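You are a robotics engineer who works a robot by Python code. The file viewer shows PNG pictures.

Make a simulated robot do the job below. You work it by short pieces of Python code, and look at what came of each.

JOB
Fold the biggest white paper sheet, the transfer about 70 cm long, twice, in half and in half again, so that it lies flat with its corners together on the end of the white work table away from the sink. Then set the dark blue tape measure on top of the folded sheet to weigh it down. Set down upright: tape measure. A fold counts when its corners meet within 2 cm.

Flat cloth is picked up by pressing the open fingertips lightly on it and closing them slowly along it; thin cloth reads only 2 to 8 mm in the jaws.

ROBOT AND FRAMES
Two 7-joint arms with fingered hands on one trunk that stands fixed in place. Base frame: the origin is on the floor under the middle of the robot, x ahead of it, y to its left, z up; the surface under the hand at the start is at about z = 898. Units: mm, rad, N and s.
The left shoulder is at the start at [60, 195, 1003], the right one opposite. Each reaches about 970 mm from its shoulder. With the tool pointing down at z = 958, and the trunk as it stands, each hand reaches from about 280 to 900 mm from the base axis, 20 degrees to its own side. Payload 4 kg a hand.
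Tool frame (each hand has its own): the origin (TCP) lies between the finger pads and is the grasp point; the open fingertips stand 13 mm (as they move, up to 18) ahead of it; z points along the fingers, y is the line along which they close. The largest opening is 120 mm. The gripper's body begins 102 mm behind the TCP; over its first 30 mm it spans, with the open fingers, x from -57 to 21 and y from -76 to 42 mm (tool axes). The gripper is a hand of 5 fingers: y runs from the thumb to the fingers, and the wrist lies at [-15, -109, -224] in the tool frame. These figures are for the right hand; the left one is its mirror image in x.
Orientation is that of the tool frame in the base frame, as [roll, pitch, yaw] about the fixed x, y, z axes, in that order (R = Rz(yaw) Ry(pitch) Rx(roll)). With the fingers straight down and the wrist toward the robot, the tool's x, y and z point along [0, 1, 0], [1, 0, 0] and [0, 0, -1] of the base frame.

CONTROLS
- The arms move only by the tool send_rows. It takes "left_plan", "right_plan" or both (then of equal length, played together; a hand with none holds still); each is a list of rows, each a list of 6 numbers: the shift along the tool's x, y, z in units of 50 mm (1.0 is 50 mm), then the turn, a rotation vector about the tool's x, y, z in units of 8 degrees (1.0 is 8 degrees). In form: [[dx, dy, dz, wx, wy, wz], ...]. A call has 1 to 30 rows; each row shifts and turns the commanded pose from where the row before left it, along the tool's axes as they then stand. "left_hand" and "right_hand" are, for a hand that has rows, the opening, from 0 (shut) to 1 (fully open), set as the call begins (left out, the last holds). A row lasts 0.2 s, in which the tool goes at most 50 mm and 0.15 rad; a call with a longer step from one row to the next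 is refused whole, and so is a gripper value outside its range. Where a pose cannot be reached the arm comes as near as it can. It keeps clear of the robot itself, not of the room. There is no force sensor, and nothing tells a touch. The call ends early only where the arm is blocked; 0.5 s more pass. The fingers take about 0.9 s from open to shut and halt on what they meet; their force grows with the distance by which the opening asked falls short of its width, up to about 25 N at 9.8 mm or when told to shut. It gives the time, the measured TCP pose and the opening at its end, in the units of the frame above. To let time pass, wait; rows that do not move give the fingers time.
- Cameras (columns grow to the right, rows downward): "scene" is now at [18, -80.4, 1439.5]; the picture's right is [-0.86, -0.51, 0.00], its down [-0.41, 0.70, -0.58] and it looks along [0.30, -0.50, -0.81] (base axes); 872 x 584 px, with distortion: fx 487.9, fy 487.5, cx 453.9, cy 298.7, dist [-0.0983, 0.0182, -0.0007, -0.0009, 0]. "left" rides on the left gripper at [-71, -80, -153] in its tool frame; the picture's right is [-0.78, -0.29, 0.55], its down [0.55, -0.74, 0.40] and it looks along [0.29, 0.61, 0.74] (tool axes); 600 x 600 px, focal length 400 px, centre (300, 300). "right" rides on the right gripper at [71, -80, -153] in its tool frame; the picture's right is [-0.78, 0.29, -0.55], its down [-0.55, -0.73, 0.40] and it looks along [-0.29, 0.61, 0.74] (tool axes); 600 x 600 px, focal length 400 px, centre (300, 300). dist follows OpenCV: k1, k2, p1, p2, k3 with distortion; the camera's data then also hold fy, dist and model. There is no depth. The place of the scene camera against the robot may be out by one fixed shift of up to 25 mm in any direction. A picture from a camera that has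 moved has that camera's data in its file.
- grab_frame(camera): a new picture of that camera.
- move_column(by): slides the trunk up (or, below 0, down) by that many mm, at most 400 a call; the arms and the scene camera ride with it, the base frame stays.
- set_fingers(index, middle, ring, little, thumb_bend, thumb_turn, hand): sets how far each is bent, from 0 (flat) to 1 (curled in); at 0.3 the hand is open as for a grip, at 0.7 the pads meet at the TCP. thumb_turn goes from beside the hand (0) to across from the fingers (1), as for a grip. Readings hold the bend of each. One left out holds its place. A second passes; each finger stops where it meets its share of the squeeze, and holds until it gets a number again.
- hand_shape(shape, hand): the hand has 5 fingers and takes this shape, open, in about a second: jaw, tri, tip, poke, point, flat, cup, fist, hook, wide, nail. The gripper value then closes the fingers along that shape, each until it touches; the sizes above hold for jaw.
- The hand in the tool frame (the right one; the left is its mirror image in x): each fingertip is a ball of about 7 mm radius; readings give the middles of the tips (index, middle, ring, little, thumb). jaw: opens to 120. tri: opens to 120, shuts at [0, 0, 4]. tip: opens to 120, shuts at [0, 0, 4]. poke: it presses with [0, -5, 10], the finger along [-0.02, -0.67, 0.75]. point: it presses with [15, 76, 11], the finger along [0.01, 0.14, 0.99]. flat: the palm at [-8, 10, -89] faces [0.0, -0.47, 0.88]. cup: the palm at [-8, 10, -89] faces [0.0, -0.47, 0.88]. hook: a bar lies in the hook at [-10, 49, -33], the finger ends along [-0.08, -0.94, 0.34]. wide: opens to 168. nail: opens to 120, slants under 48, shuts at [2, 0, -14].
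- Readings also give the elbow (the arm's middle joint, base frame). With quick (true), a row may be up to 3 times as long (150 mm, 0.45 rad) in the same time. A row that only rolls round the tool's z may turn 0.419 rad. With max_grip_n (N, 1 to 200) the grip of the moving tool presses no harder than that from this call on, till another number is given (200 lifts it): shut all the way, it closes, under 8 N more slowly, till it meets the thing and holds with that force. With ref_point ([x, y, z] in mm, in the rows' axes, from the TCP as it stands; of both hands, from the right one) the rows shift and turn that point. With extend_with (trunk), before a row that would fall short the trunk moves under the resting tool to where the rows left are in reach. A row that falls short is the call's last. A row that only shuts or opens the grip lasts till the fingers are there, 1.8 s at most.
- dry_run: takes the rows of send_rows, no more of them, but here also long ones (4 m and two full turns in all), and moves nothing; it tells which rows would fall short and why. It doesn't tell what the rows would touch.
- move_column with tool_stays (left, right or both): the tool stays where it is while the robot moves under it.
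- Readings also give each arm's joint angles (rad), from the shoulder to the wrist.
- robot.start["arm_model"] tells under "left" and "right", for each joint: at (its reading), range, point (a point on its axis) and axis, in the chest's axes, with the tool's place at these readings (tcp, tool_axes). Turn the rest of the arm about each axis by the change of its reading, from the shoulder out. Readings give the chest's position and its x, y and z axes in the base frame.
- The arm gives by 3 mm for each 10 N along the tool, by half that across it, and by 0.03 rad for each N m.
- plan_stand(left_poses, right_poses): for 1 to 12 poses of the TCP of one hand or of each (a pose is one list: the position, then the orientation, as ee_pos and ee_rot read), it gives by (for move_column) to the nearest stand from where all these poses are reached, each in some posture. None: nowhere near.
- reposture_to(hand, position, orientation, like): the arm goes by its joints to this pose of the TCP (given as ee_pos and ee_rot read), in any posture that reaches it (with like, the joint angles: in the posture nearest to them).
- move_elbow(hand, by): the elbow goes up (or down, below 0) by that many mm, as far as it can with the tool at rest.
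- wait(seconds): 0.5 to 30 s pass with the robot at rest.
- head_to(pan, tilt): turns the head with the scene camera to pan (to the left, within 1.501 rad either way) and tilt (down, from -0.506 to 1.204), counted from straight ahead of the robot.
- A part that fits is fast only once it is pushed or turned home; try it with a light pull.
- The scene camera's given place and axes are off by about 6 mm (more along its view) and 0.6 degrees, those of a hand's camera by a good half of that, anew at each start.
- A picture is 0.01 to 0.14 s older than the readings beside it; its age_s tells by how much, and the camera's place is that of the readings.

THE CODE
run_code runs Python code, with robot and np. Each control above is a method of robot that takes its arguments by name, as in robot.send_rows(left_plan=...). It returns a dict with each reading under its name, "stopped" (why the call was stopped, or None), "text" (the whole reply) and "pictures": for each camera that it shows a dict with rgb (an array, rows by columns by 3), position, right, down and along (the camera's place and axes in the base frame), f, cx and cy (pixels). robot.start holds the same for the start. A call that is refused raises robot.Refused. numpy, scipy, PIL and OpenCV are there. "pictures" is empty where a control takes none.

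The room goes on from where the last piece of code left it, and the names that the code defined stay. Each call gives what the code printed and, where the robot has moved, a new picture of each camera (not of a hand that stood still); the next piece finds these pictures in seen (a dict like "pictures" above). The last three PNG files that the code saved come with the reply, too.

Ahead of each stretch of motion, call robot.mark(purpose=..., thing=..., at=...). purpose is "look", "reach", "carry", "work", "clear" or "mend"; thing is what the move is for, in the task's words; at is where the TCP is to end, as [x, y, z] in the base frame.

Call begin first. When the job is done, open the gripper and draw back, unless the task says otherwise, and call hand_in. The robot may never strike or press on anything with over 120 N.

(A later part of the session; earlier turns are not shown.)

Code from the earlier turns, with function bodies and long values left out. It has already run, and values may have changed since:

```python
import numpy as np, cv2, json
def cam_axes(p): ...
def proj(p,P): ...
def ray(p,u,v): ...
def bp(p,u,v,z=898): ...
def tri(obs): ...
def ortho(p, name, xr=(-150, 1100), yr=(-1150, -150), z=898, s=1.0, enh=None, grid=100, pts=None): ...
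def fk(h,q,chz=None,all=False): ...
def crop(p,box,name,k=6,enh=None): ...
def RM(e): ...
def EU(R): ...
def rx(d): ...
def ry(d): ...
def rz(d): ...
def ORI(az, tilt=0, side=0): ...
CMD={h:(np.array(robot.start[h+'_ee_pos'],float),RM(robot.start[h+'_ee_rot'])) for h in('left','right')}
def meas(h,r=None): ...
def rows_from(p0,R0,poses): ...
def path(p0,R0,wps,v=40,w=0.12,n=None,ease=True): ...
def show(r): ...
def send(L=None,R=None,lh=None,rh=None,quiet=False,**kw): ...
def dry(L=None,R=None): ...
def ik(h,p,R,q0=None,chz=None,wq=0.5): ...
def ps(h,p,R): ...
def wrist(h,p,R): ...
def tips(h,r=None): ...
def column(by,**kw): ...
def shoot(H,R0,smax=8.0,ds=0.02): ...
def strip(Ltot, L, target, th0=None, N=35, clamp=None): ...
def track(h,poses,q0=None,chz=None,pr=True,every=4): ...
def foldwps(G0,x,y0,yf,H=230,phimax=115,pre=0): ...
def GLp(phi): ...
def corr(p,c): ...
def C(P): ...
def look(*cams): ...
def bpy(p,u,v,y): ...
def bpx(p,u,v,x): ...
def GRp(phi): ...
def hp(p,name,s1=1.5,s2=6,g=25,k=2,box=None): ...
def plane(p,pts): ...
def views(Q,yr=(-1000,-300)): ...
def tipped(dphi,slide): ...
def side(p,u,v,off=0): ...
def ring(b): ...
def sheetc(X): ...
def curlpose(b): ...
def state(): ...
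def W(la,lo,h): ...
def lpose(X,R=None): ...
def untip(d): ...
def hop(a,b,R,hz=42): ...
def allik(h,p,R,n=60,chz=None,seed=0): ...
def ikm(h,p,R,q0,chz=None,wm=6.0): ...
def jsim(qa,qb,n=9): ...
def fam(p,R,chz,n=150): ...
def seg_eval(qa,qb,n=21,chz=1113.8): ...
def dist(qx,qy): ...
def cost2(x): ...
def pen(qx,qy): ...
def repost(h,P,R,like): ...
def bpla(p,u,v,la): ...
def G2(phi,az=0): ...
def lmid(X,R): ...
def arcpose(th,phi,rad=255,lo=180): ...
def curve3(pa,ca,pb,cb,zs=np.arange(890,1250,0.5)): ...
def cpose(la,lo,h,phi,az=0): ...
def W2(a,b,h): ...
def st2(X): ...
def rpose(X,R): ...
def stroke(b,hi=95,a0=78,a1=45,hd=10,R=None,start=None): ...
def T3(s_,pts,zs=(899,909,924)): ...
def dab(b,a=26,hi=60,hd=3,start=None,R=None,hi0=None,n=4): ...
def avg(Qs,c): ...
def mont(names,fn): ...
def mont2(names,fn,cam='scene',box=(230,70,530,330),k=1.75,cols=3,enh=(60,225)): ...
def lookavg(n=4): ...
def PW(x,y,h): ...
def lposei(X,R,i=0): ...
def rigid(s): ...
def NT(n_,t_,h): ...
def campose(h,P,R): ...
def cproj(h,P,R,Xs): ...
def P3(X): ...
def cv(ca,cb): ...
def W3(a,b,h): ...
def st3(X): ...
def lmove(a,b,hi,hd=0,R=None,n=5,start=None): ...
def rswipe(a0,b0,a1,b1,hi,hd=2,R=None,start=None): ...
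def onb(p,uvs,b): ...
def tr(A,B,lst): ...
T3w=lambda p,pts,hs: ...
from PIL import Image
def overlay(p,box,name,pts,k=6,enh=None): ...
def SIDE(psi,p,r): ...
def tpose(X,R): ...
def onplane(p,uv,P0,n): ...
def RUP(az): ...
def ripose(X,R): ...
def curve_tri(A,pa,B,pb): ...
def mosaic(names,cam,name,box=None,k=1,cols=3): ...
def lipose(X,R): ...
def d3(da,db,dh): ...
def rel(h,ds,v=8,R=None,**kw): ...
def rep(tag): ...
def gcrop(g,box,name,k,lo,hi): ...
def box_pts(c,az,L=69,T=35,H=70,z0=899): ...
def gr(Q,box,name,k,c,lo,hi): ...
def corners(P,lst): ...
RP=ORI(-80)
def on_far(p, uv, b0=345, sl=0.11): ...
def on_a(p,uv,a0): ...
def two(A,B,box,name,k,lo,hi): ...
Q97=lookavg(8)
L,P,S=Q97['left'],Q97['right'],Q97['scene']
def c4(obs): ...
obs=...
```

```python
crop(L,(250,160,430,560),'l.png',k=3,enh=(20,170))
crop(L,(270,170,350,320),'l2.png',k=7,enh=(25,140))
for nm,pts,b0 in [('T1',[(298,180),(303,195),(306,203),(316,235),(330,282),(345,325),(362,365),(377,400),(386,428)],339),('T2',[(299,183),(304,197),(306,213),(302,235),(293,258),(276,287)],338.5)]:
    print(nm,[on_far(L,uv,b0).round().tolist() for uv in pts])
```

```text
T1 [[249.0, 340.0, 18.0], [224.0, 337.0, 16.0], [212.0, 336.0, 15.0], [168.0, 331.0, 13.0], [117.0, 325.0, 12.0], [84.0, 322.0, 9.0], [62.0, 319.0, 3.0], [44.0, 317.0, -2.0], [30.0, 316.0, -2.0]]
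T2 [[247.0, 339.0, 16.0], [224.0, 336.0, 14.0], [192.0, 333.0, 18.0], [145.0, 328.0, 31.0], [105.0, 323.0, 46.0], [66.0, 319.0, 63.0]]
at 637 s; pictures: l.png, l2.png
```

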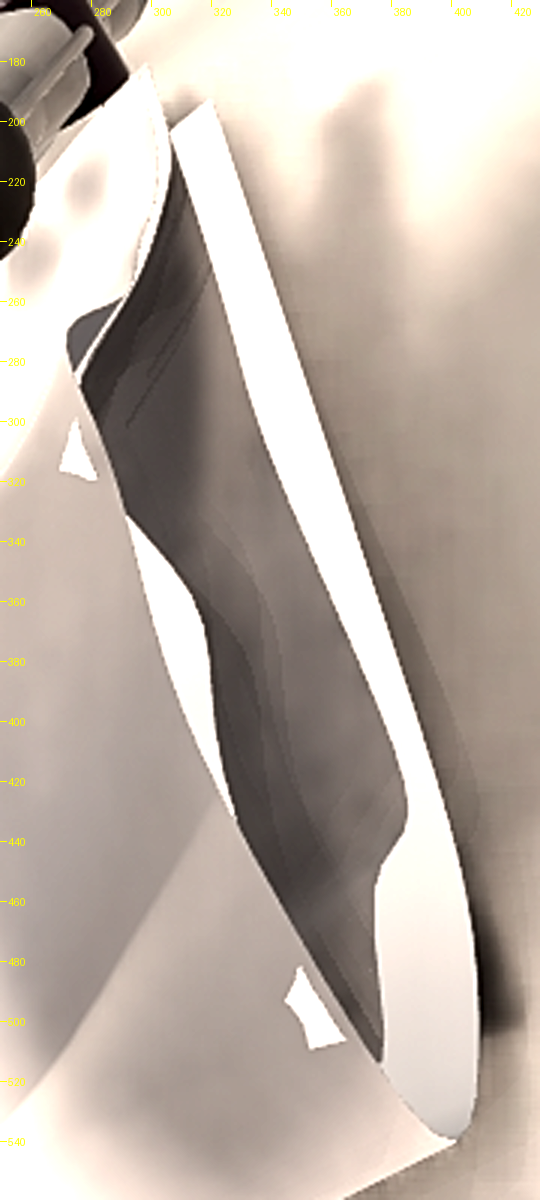

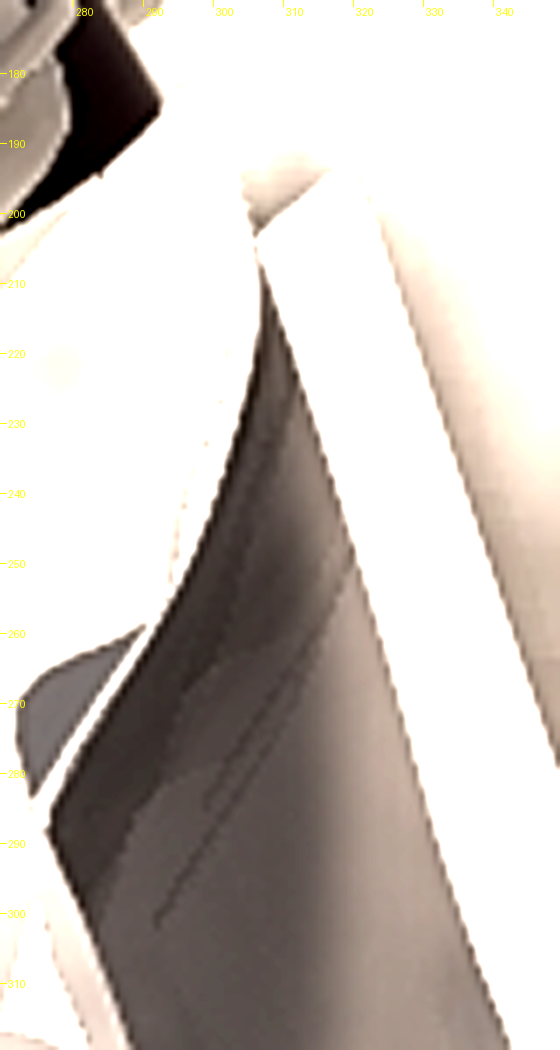

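```python
p0,R0=CMD['right']
robot.mark(purpose='mend',thing='dark blue tape measure',at=(p0+d3(0,12,0)).round().tolist())
send(R=[(p0,R0)]*2,rh=0.0,max_grip_n=30,quiet=True)
r=send(R=rel('right',[(-1,12,0.5)],v=3)); rep('')
Q98=lookavg(6)
L,P,S=Q98['left'],Q98['right'],Q98['scene']
two(Q97['left'],L,(270,160,350,300),'l.png',7,90,220)
crop(P,(465,460,530,540),'c.png',k=12,enh=(140,220))
crop(S,(470,198,500,226),'s.png',k=24,enh=(120,195))
```

```text
left [ 309.  -489.5  911.8] [ 2.882 -0.03   0.101] w 45.3 err [1.3 1.5 5.2] 0.4 q [-1.13  1.17  0.14  1.49  0.02 -0.07 -0.38] elb [ 198.  -59. 1330.]
right [ 490.3 -613.3  944.3] [3.14e+00 2.00e-03 1.77e-01] w 17.9 err [ 0.3 -1.5  0. ] 0.2 q [-0.09  0.48 -0.83  1.98 -1.28  0.38  1.94] elb [ 248. -307. 1402.]
clock 641.0 chest [1.2, -2.6, 1123.0] stopped None
 [0.0, 0.0, 0.0, 0.0, 0.34, 0.0] [0.67, 0.67, 0.68, 0.71, 0.6, 1.0]
[[166.4, 317.1, 67.4], [180.1, 294.9, 64.9], [170.8, 271.9, 68.8], [145.3, 248.3, 76.8], [116.9, 348.7, 81.7]]
[[226.3, 131.7, 40.4], [225.2, 150.5, 40.2], [226.5, 165.2, 46.9], [221.7, 181.5, 61.2], [185.3, 138.5, 41.4]]
at 641 s; pictures: scene, right, l.png, c.png, s.png
```

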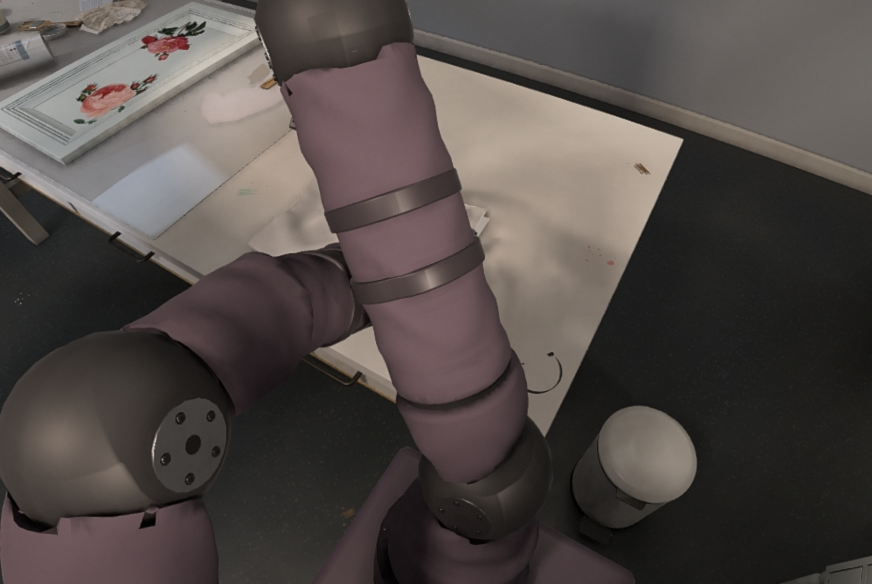

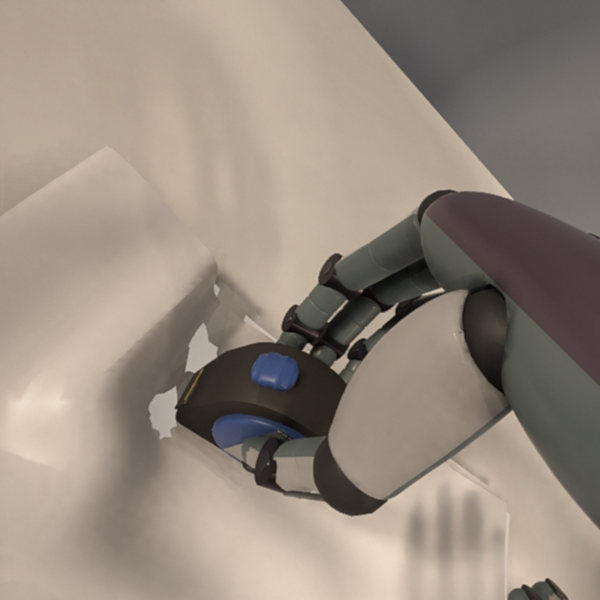

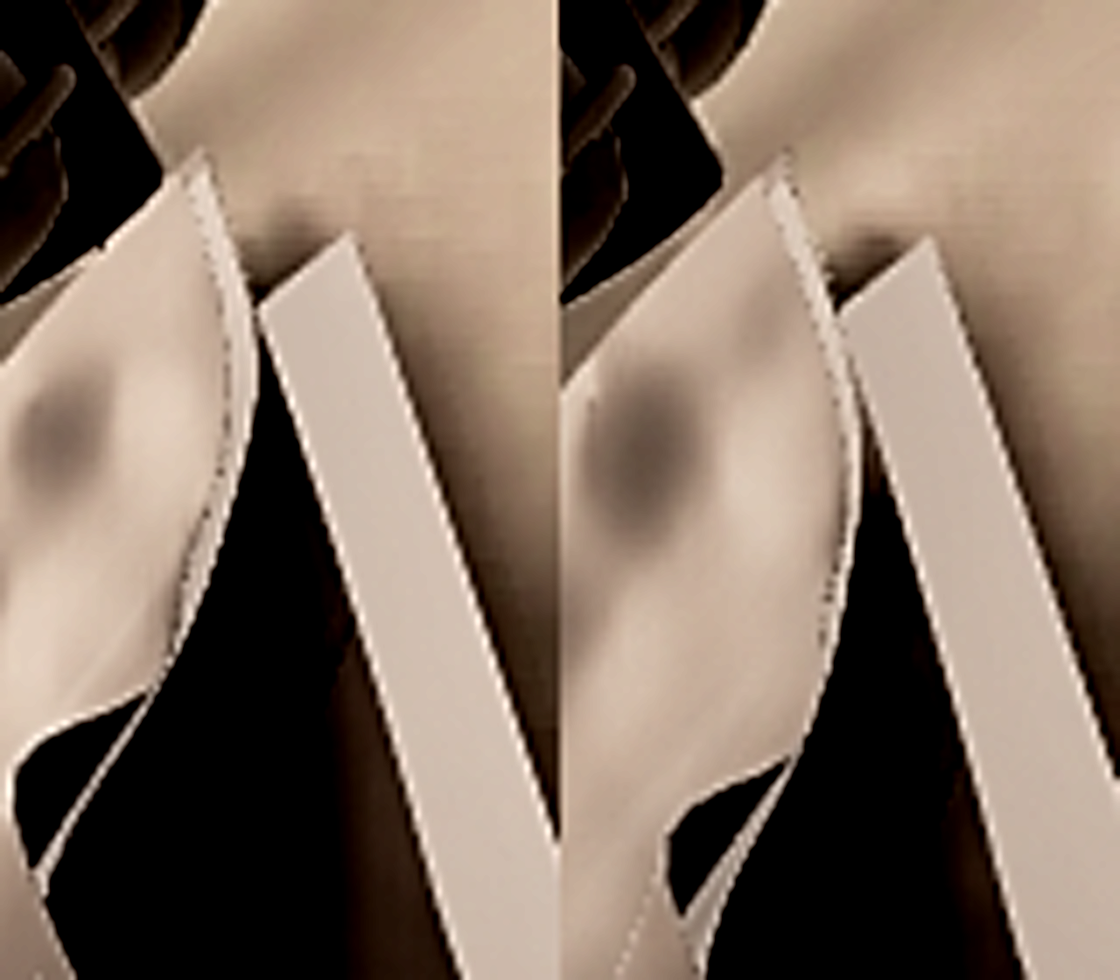

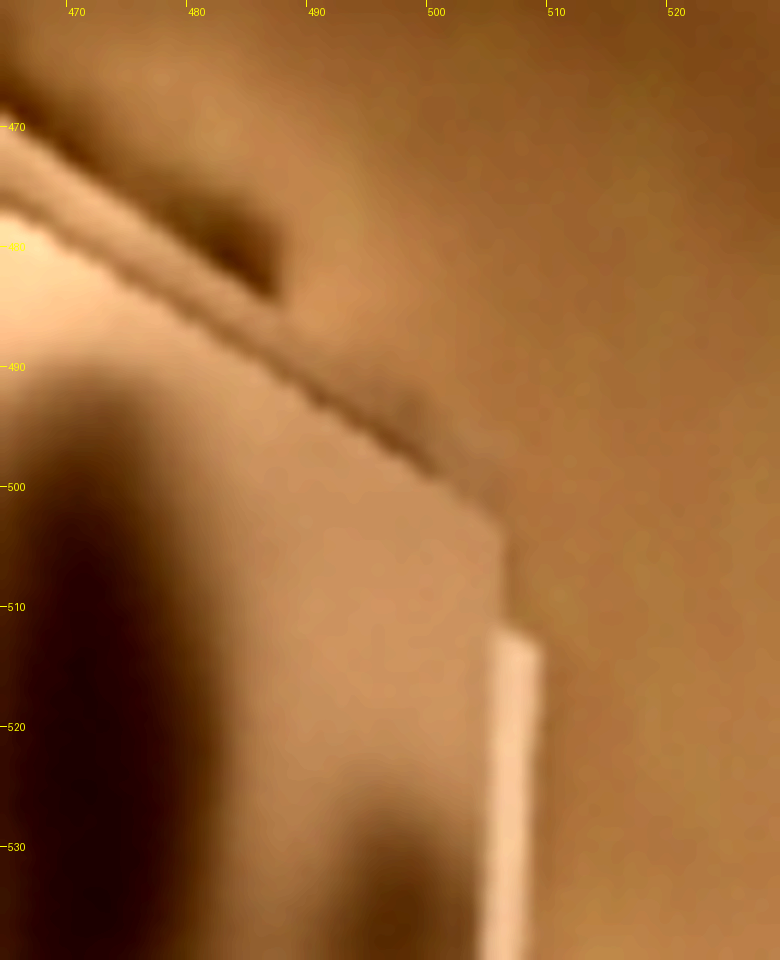

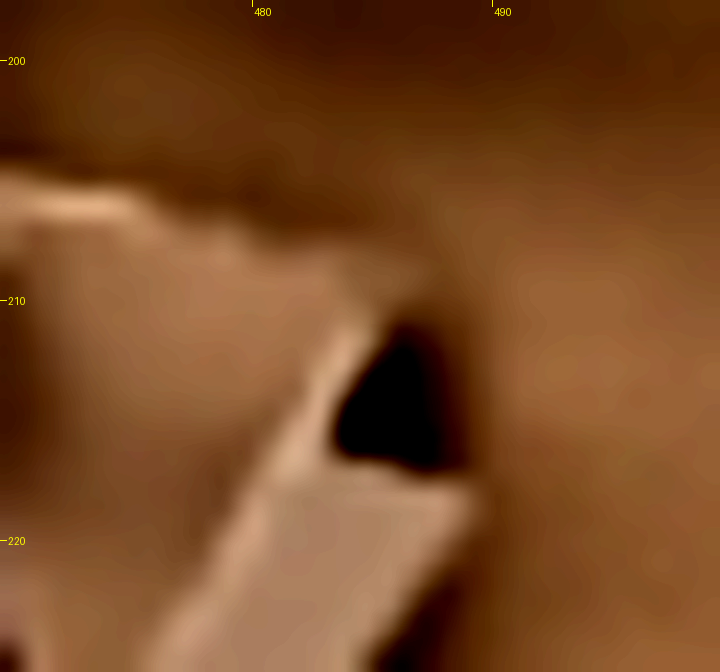

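```python
c4({'B1':[(L,323,192.7),(S,489.5,217.8)],'T1':[(L,302,181),(S,487.7,208)],'B2':[(L,299,185),(S,484,210)],'T2':[(L,301.5,184.5),(S,485.3,211)]})
tb=np.array([-1.9,-9.0,41.8])
print(st3(CMD['right'][0]+CMD['right'][1]@tb))
tgt=tpose(W3(208,205,7),RP)
robot.mark(purpose='carry',thing='dark blue tape measure',at=tgt[0].round().tolist())
plR=path(*CMD['right'],[tpose(W3(204.5,150,6.5),RP),tgt],v=8)
plL=rel('left',[(-60,0,12)],n=len(plR))
print(dry(L=plL,R=plR)[:60])
r=send(L=plL,R=plR); rep('')
Q99=lookavg(6)
L,P,S=Q99['left'],Q99['right'],Q99['scene']
crop(L,(240,130,360,300),'l.png',k=6,enh=(90,220))
crop(P,(0,40,600,600),'e.png',k=2,enh=(100,240))
```

```text
B1 [240.9 347.5  -0.8] [[-1.5, 0.5], [0.6, 0.4]]
T1 [248.2 340.6  15.6] [[-1.4, 0.6], [0.6, 0.3]]
B2 [236.7 337.2  19.5] [[-1.8, 0.8], [0.8, 0.4]]
T2 [236.3 339.4  18.4] [[-1.2, 0.6], [0.5, 0.3]]
{'B1-T1': (19.2, 10.0), 'B1-B2': (23.1, 11.1), 'B1-T2': (21.3, 9.3), 'T1-B2': (12.6, 12.0), 'T1-T2': (12.3, 12.0), 'B2-T2': (2.5, 2.2)}
[203.9 141.    3.5]
every row is in reach
left fingertips at the last pose, as n
left [ 297.9 -429.8  924.1] [ 2.882 -0.03   0.101] w 45.3 err [0.6 2.1 5.5] 0.4 q [-1.07  1.02  0.17  1.74  0.03 -0.16 -0.41] elb [ 207.  -20. 1363.]
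right [ 427.9 -626.9  947.4] [3.14e+00 2.00e-03 1.77e-01] w 17.6 err [ 0.2  0.1 -0.4] 0.2 q [-0.12  0.37 -0.98  2.12 -1.54  0.3   2.08] elb [ 211. -319. 1419.]
clock 643.8 chest [1.0, -2.5, 1122.5] stopped None
 [0.0, 0.0, 0.0, 0.0, 0.34, 0.0] [0.66, 0.67, 0.69, 0.71, 0.6, 1.0]
[[105.7, 317.7, 79.7], [119.4, 295.5, 77.2], [110.1, 272.4, 81.1], [84.6, 248.8, 89.1], [56.2, 349.3, 94.0]]
[[228.5, 199.5, 43.0], [227.8, 214.3, 43.3], [227.2, 229.4, 49.2], [224.2, 245.3, 64.3], [187.2, 200.3, 44.8]]
at 644 s; pictures: scene, right, left, l.png, e.png
```

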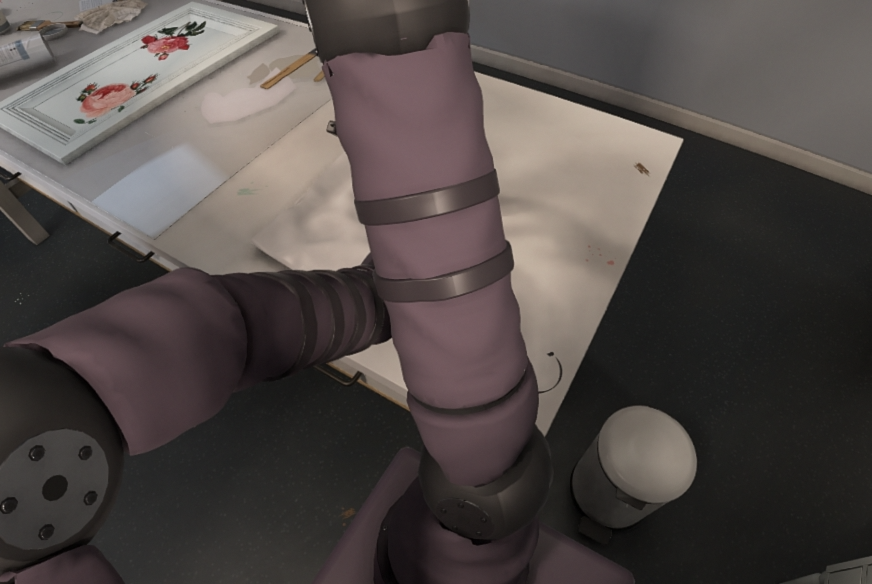

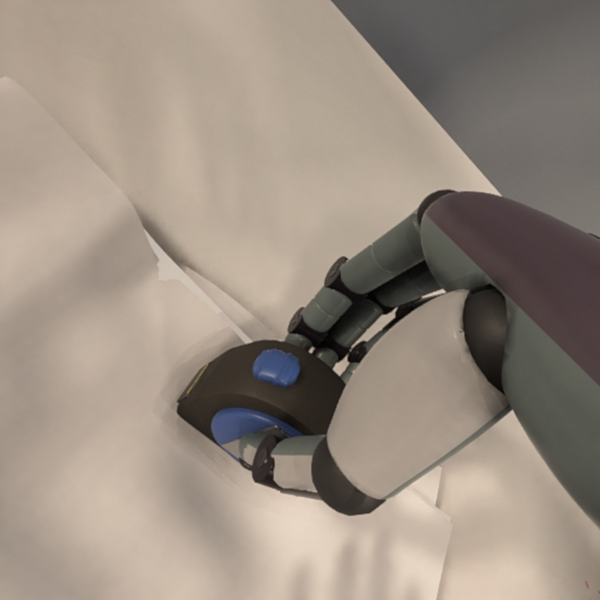

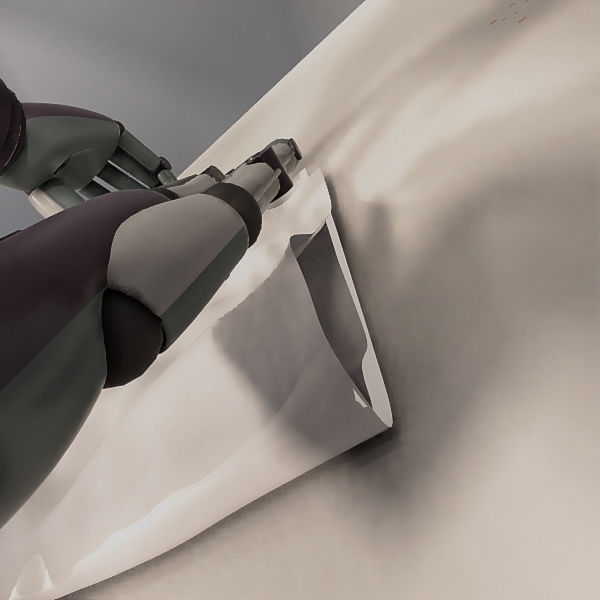

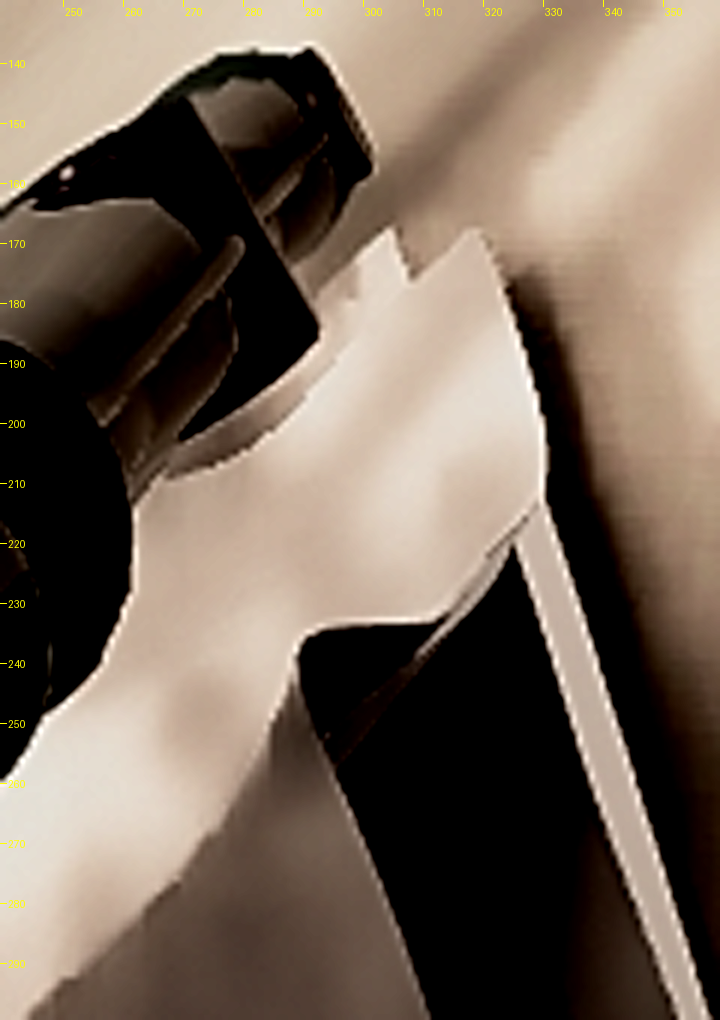

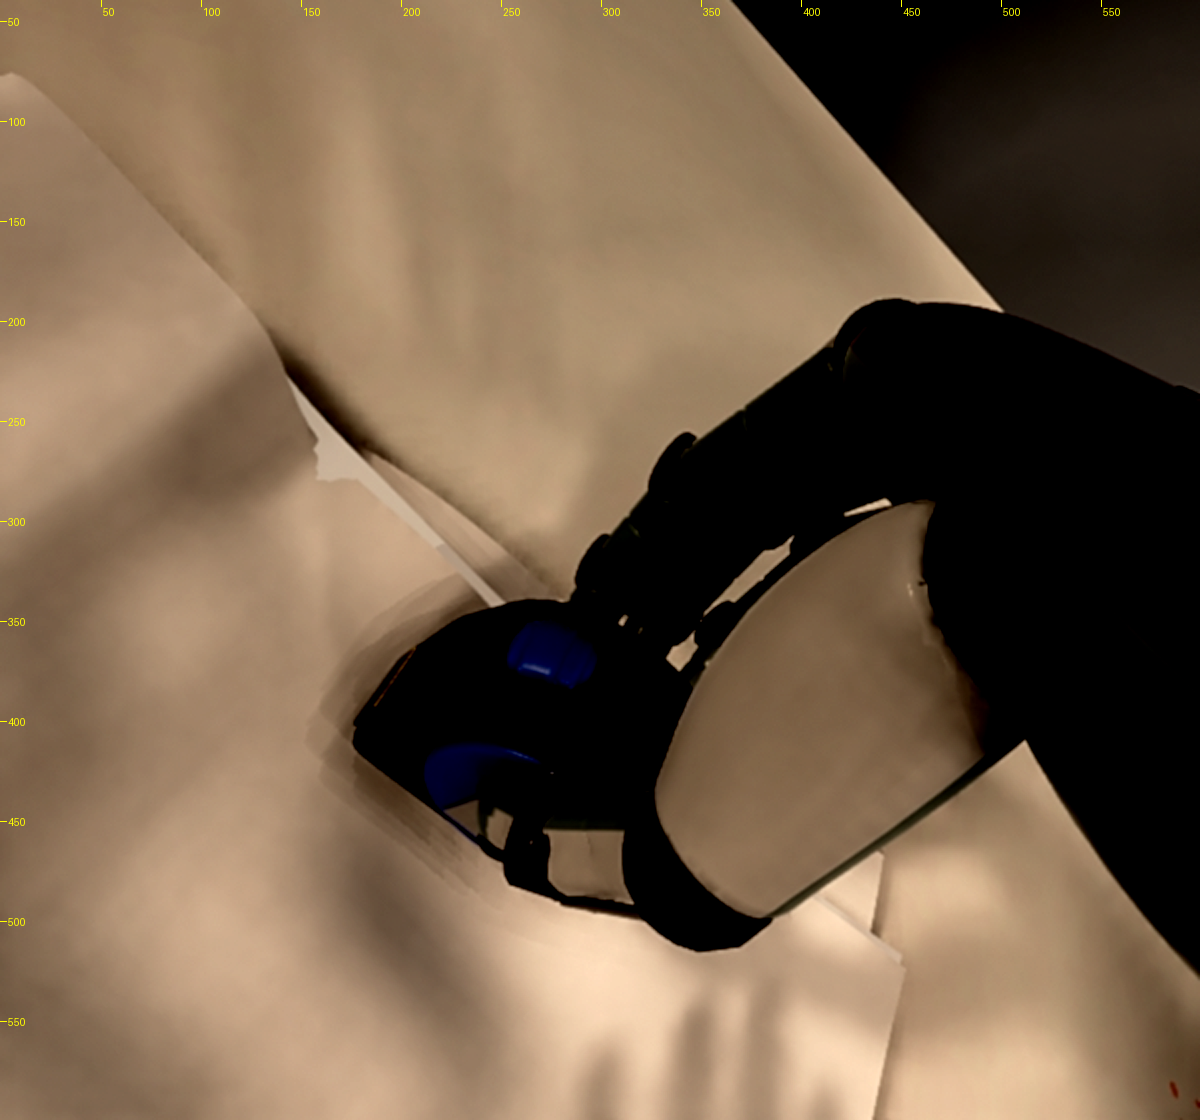

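```python
crop(P,(385,440,480,560),'c.png',k=9,enh=(140,230))
c4({'T1':[(L,304.5,167),(P,441,466)],'B2':[(L,319,167.5),(P,452,522)],'T2':[(L,317.5,167.5),(P,450,517)]})
T3w(P,[('c1top',(5,74))],[30,40,50,60])
T3w(P,[('topedge',(215,312)),('lowedge',(215,282)),('top2',(143,226))],[3,8,15])
crop(S,(240,130,400,300),'s.png',k=6,enh=(110,210))
```

```text
T1 [249.2 345.5   9.4] [[-0.0, -0.2], [-0.2, 0.0]]
B2 [217.7 355.9  12. ] [[-0.0, -0.2], [-0.2, -0.0]]
T2 [220.3 354.7  11.6] [[0.0, 0.2], [0.2, -0.1]]
{'T1-B2': (33.3, 33.2), 'T1-T2': (30.4, 30.3), 'B2-T2': (2.9, 2.9)}
c1top [[290.0, 19.0, 30.0], [281.0, 25.0, 40.0], [272.0, 32.0, 50.0], [263.0, 38.0, 60.0]]
topedge [[259.0, 162.0, 3.0], [256.0, 162.0, 8.0], [252.0, 161.0, 15.0]]
lowedge [[277.0, 154.0, 3.0], [273.0, 153.0, 8.0], [268.0, 152.0, 15.0]]
top2 [[281.0, 104.0, 3.0], [277.0, 104.0, 8.0], [272.0, 105.0, 15.0]]
at 644 s; pictures: c.png, s.png
```

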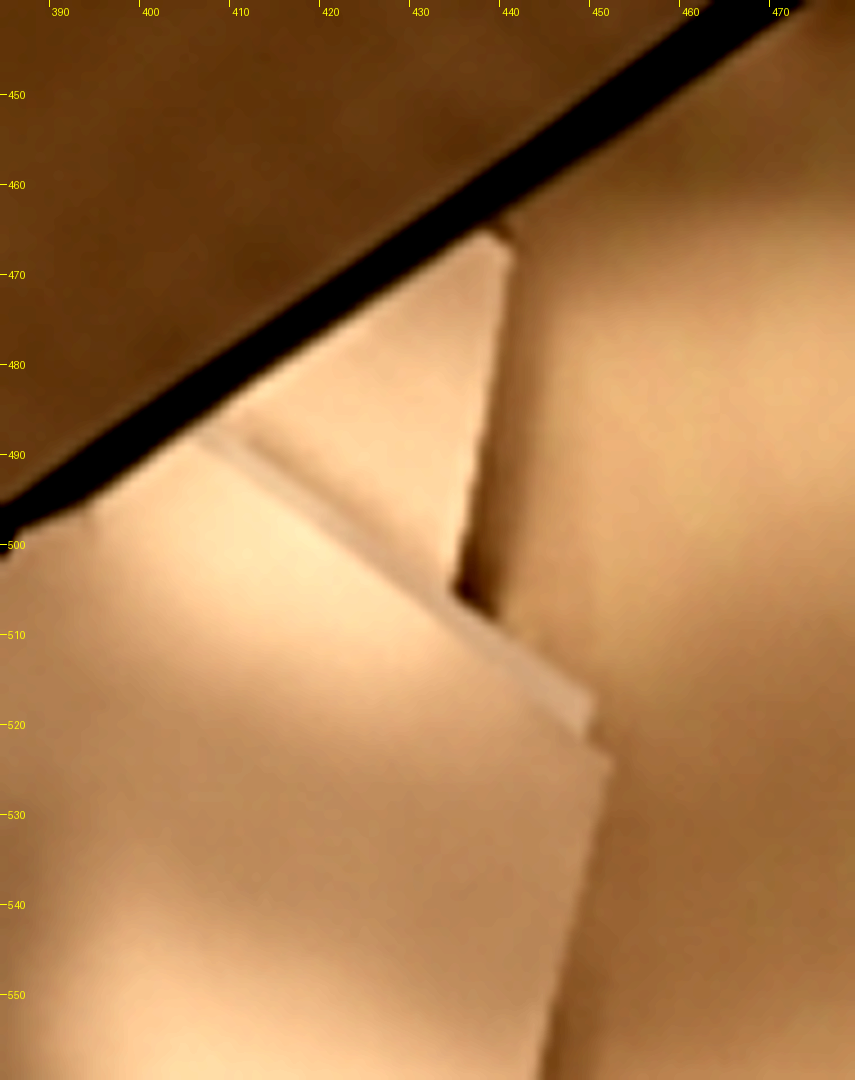

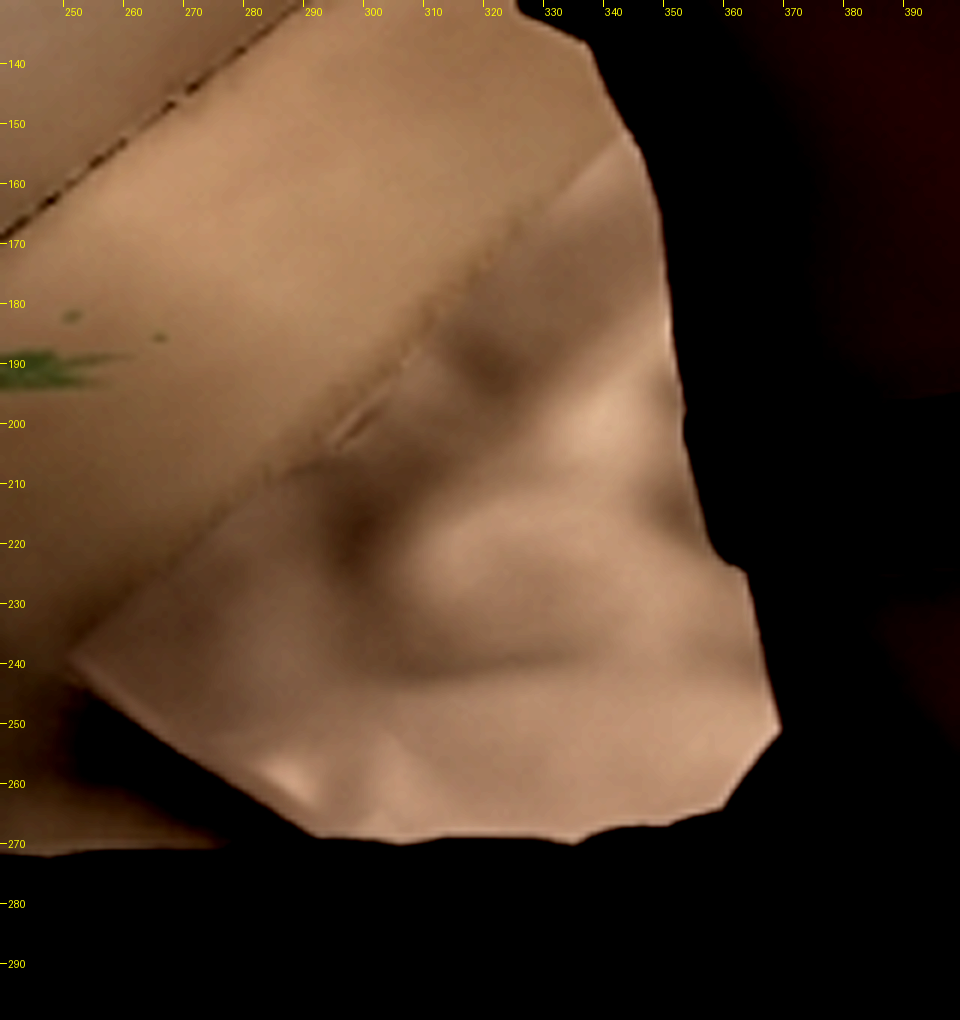

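```python
robot.mark(purpose='mend',thing='folded white sheet',at=(CMD['left'][0]+d3(38,2,-52)).round().tolist())
plL=rel('left',[(14,4,-22),(26,4,-40),(38,2,-52)],v=7)
plR=path(*CMD['right'],[tpose(W3(213,199,7),RP)],n=len(plL))
r=send(L=plL,R=plR); rep('')
Q100=lookavg(5)
L,P,S=Q100['left'],Q100['right'],Q100['scene']
crop(L,(220,100,420,520),'l.png',k=3,enh=(60,220))
crop(P,(385,440,490,600),'c.png',k=7,enh=(130,230))
```

```text
left [ 303.  -467.5  872.4] [ 2.882 -0.03   0.101] w 45.3 err [1.1 2.2 5.8] 0.4 q [-1.09  1.19  0.16  1.58  0.01 -0.18 -0.41] elb [ 210.  -57. 1316.]
right [ 433.7 -632.4  947.8] [-3.142  0.     0.177] w 17.4 err [-0.7 -1.5  0. ] 0.1 q [-0.11  0.39 -0.96  2.09 -1.49  0.3   2.05] elb [ 215. -321. 1416.]
clock 646.3 chest [1.1, -2.7, 1122.5] stopped None
 [0.0, 0.0, 0.0, 0.0, 0.34, 0.0] [0.67, 0.67, 0.69, 0.71, 0.6, 1.0]
[[143.7, 319.2, 28.0], [157.4, 297.0, 25.5], [148.1, 273.9, 29.4], [122.6, 250.3, 37.4], [94.2, 350.8, 42.3]]
[[235.2, 193.7, 43.2], [234.6, 210.2, 43.6], [234.7, 226.3, 50.6], [230.7, 240.6, 64.6], [193.2, 199.0, 44.9]]
at 646 s; pictures: scene, right, left, l.png, c.png
```

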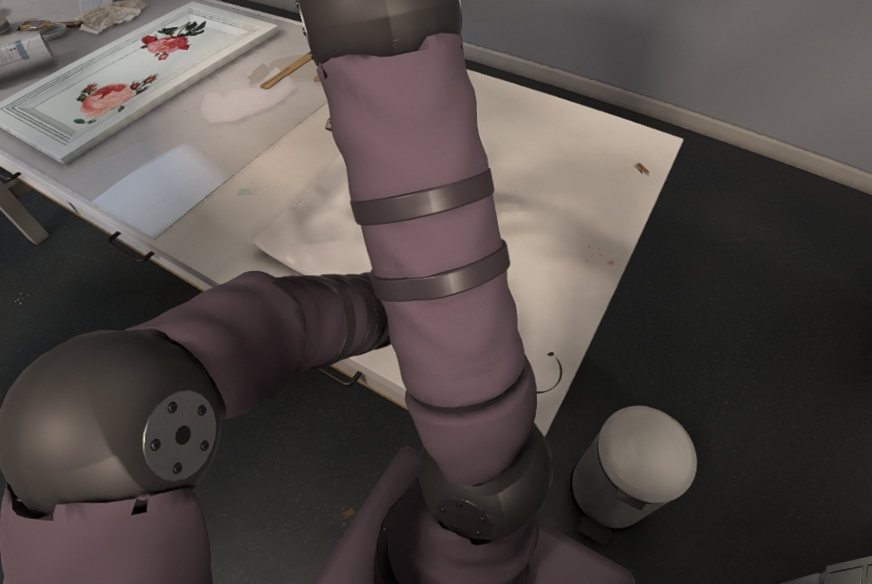

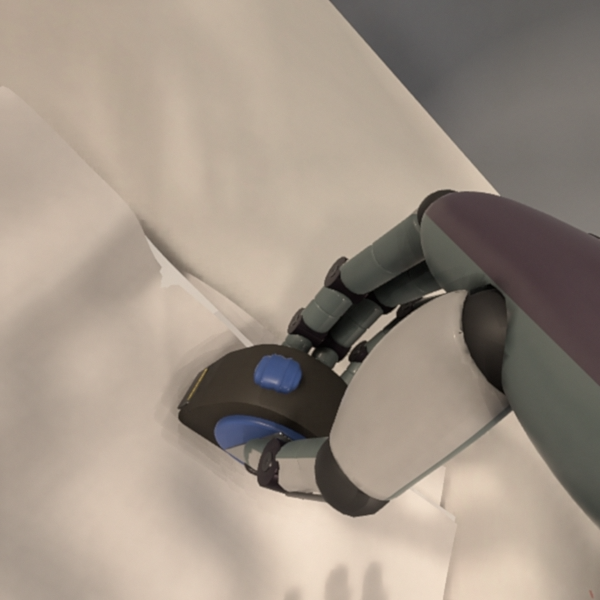

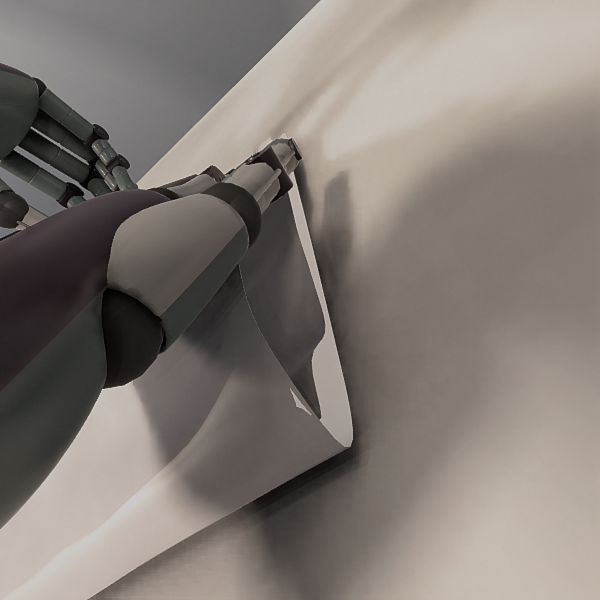

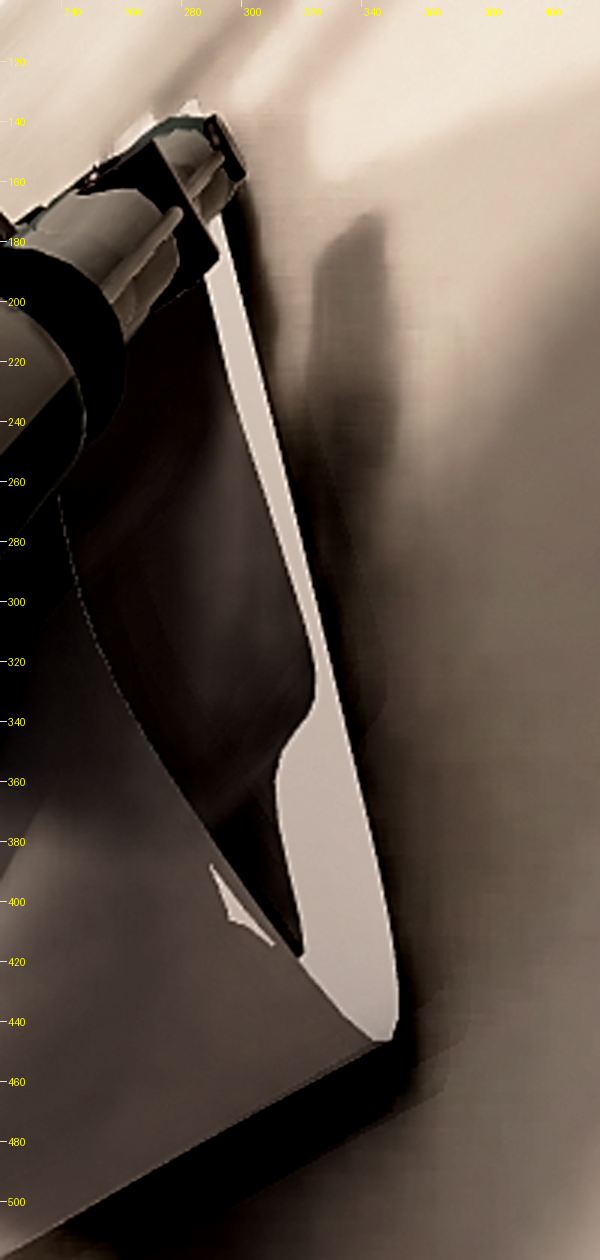

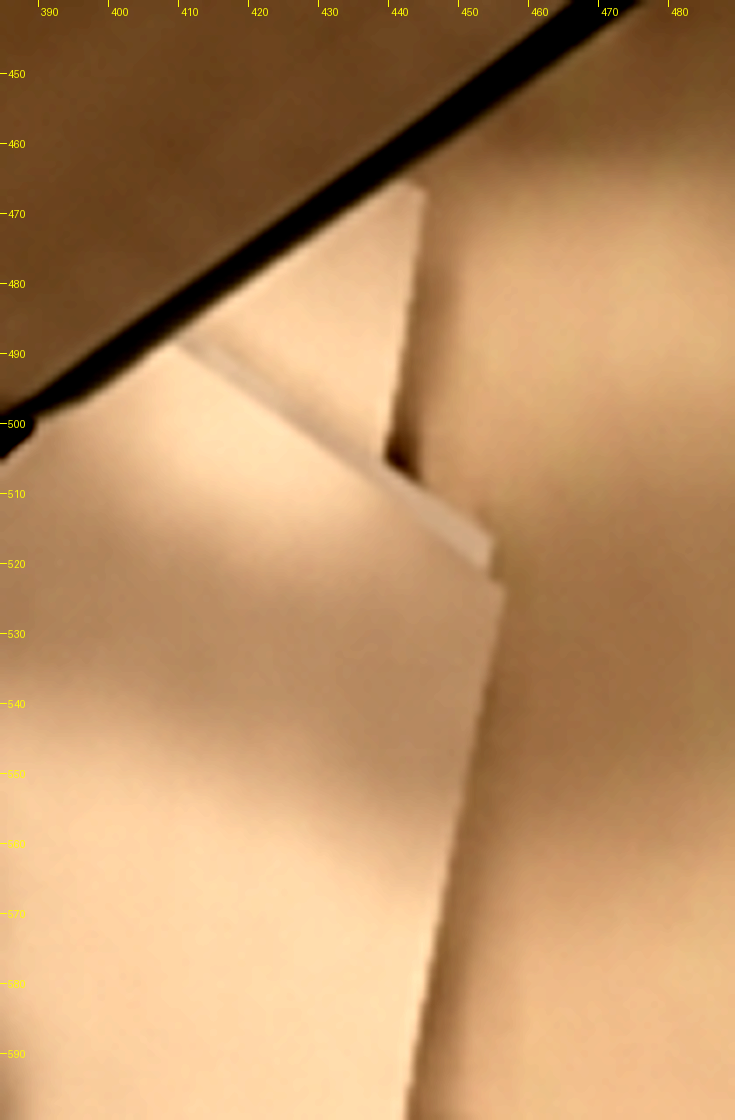

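```python
robot.mark(purpose='mend',thing='folded white sheet',at=(CMD['left'][0]+d3(20,-4,-10)).round().tolist())
plR=path(*CMD['right'],[tpose(W3(214,198,17),RP),tpose(W3(222,190,17),RP)],v=4)
p0,R0=CMD['left']
plL=[(p0,R0)]*2+rel('left',[(20,-4,-10)],v=4)
r=send(L=plL,R=plR); rep('')
Q101=lookavg(5)
L,P,S=Q101['left'],Q101['right'],Q101['scene']
crop(L,(220,100,420,520),'l.png',k=3,enh=(60,220))
crop(P,(385,440,490,600),'c.png',k=7,enh=(130,230))
```

```text
left [ 310.4 -487.5  862.3] [ 2.882 -0.03   0.101] w 45.3 err [1.1 1.2 5.7] 0.4 q [-1.1   1.26  0.16  1.49 -0.01 -0.14 -0.4 ] elb [ 213.  -72. 1296.]
right [ 445.2 -639.1  956.9] [-3.142  0.     0.177] w 16.6 err [ 0.3 -0.9 -0.9] 0.1 q [-0.08  0.39 -0.91  2.04 -1.36  0.34  1.92] elb [ 215. -318. 1414.]
clock 648.5 chest [2.3, -2.2, 1122.1] stopped None
 [0.0, 0.0, 0.0, 0.0, 0.34, 0.0] [0.67, 0.67, 0.68, 0.71, 0.6, 1.0]
[[164.7, 315.4, 17.9], [178.4, 293.2, 15.4], [169.1, 270.1, 19.3], [143.6, 246.5, 27.3], [115.2, 347.0, 32.2]]
[[243.6, 182.5, 52.6], [242.6, 198.8, 53.0], [243.3, 216.1, 59.7], [239.3, 230.4, 73.7], [201.8, 188.8, 54.0]]
at 649 s; pictures: scene, right, left, l.png, c.png
```

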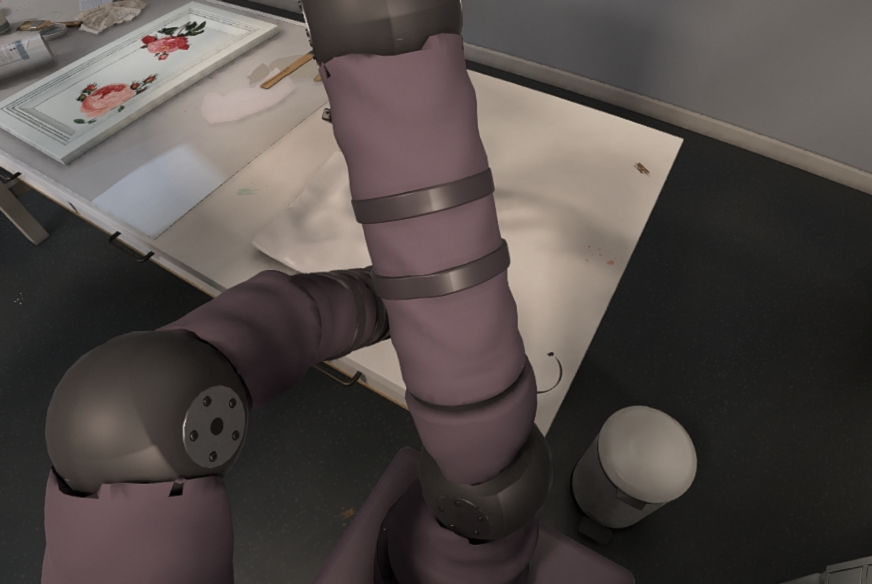

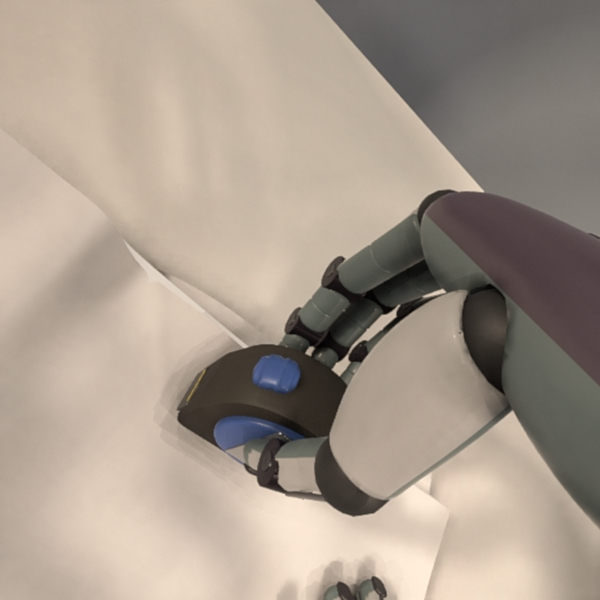

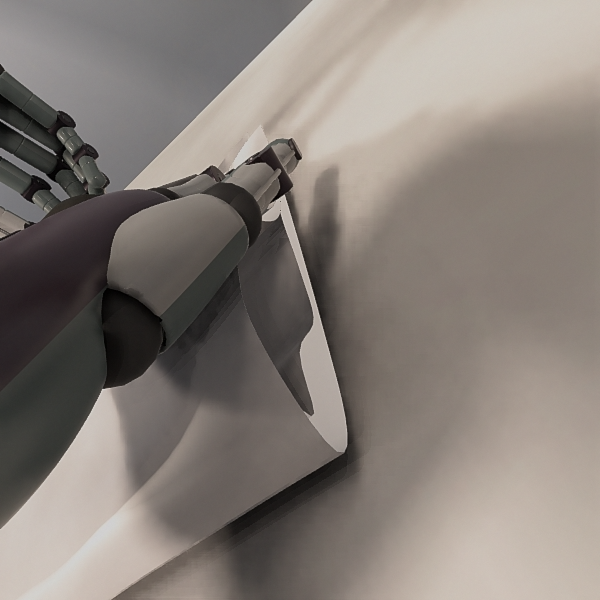

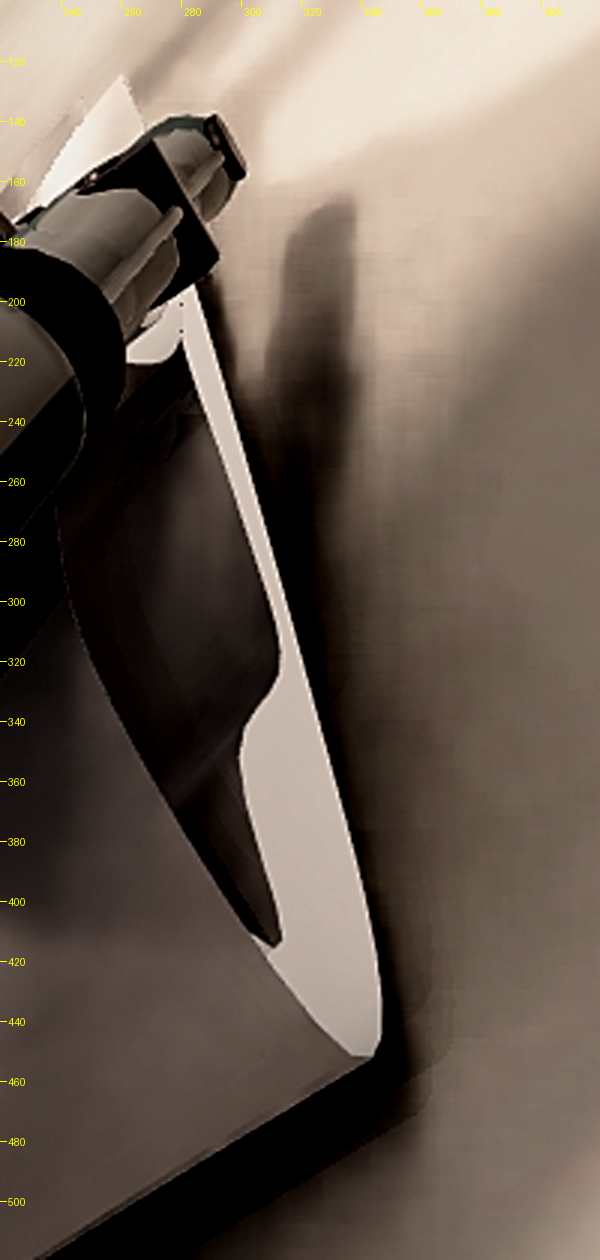

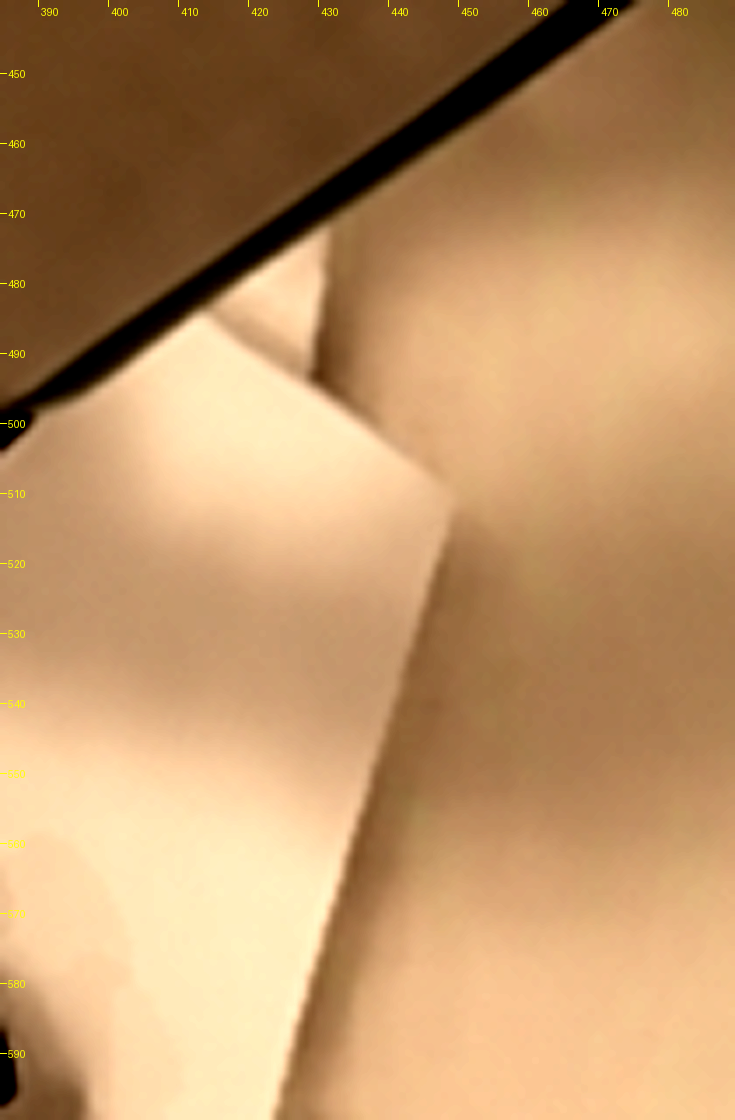

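```python
crop(L,(215,110,300,230),'l.png',k=9,enh=(110,235))
c4({'B2':[(L,260,124),(P,449.5,511)]})
T3w(P,[('T1far',(431.5,472)),('T1far2',(429,492)),('B2far',(424,598)),('B2open',(413,484))],[3,10])
T3w(P,[('topedge',(215,321)),('lowedge',(215,298)),('cross',(165,274)),('top2',(125,240)),('e0',(0,130))],[8,20,40])
crop(S,(240,130,400,300),'s.png',k=6,enh=(110,210))
T3w(S,[('c00',(250,241))],[30,40])
for nm,pts,b0 in [('B1',[(285,196),(315,310),(343,410),(345,448)],340)]:
    print(nm,[st3(bp(L,*uv,z=899)).round().tolist() for uv in pts])
```

```text
B2 [238.5 341.8  19.9] [[-0.0, -0.0], [-0.0, -0.0]]
{}
T1far [[265.0, 341.0, 3.0], [261.0, 333.0, 10.0]]
T1far2 [[251.0, 340.0, 3.0], [247.0, 333.0, 10.0]]
B2far [[190.0, 344.0, 3.0], [189.0, 336.0, 10.0]]
B2open [[250.0, 325.0, 3.0], [246.0, 318.0, 10.0]]
topedge [[271.0, 152.0, 8.0], [264.0, 150.0, 20.0], [252.0, 146.0, 40.0]]
lowedge [[284.0, 145.0, 8.0], [276.0, 144.0, 20.0], [263.0, 141.0, 40.0]]
cross [[279.0, 114.0, 8.0], [271.0, 114.0, 20.0], [259.0, 115.0, 40.0]]
top2 [[283.0, 86.0, 8.0], [276.0, 88.0, 20.0], [262.0, 91.0, 40.0]]
e0 [[298.0, 6.0, 8.0], [289.0, 13.0, 20.0], [274.0, 24.0, 40.0]]
c00 [[15.0, -19.0, 30.0], [8.0, -11.0, 40.0]]
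B1 [[156.0, 330.0, 0.0], [51.0, 322.0, 0.0], [6.0, 319.0, 0.0], [-5.0, 316.0, 0.0]]
at 649 s; pictures: l.png, s.png
```

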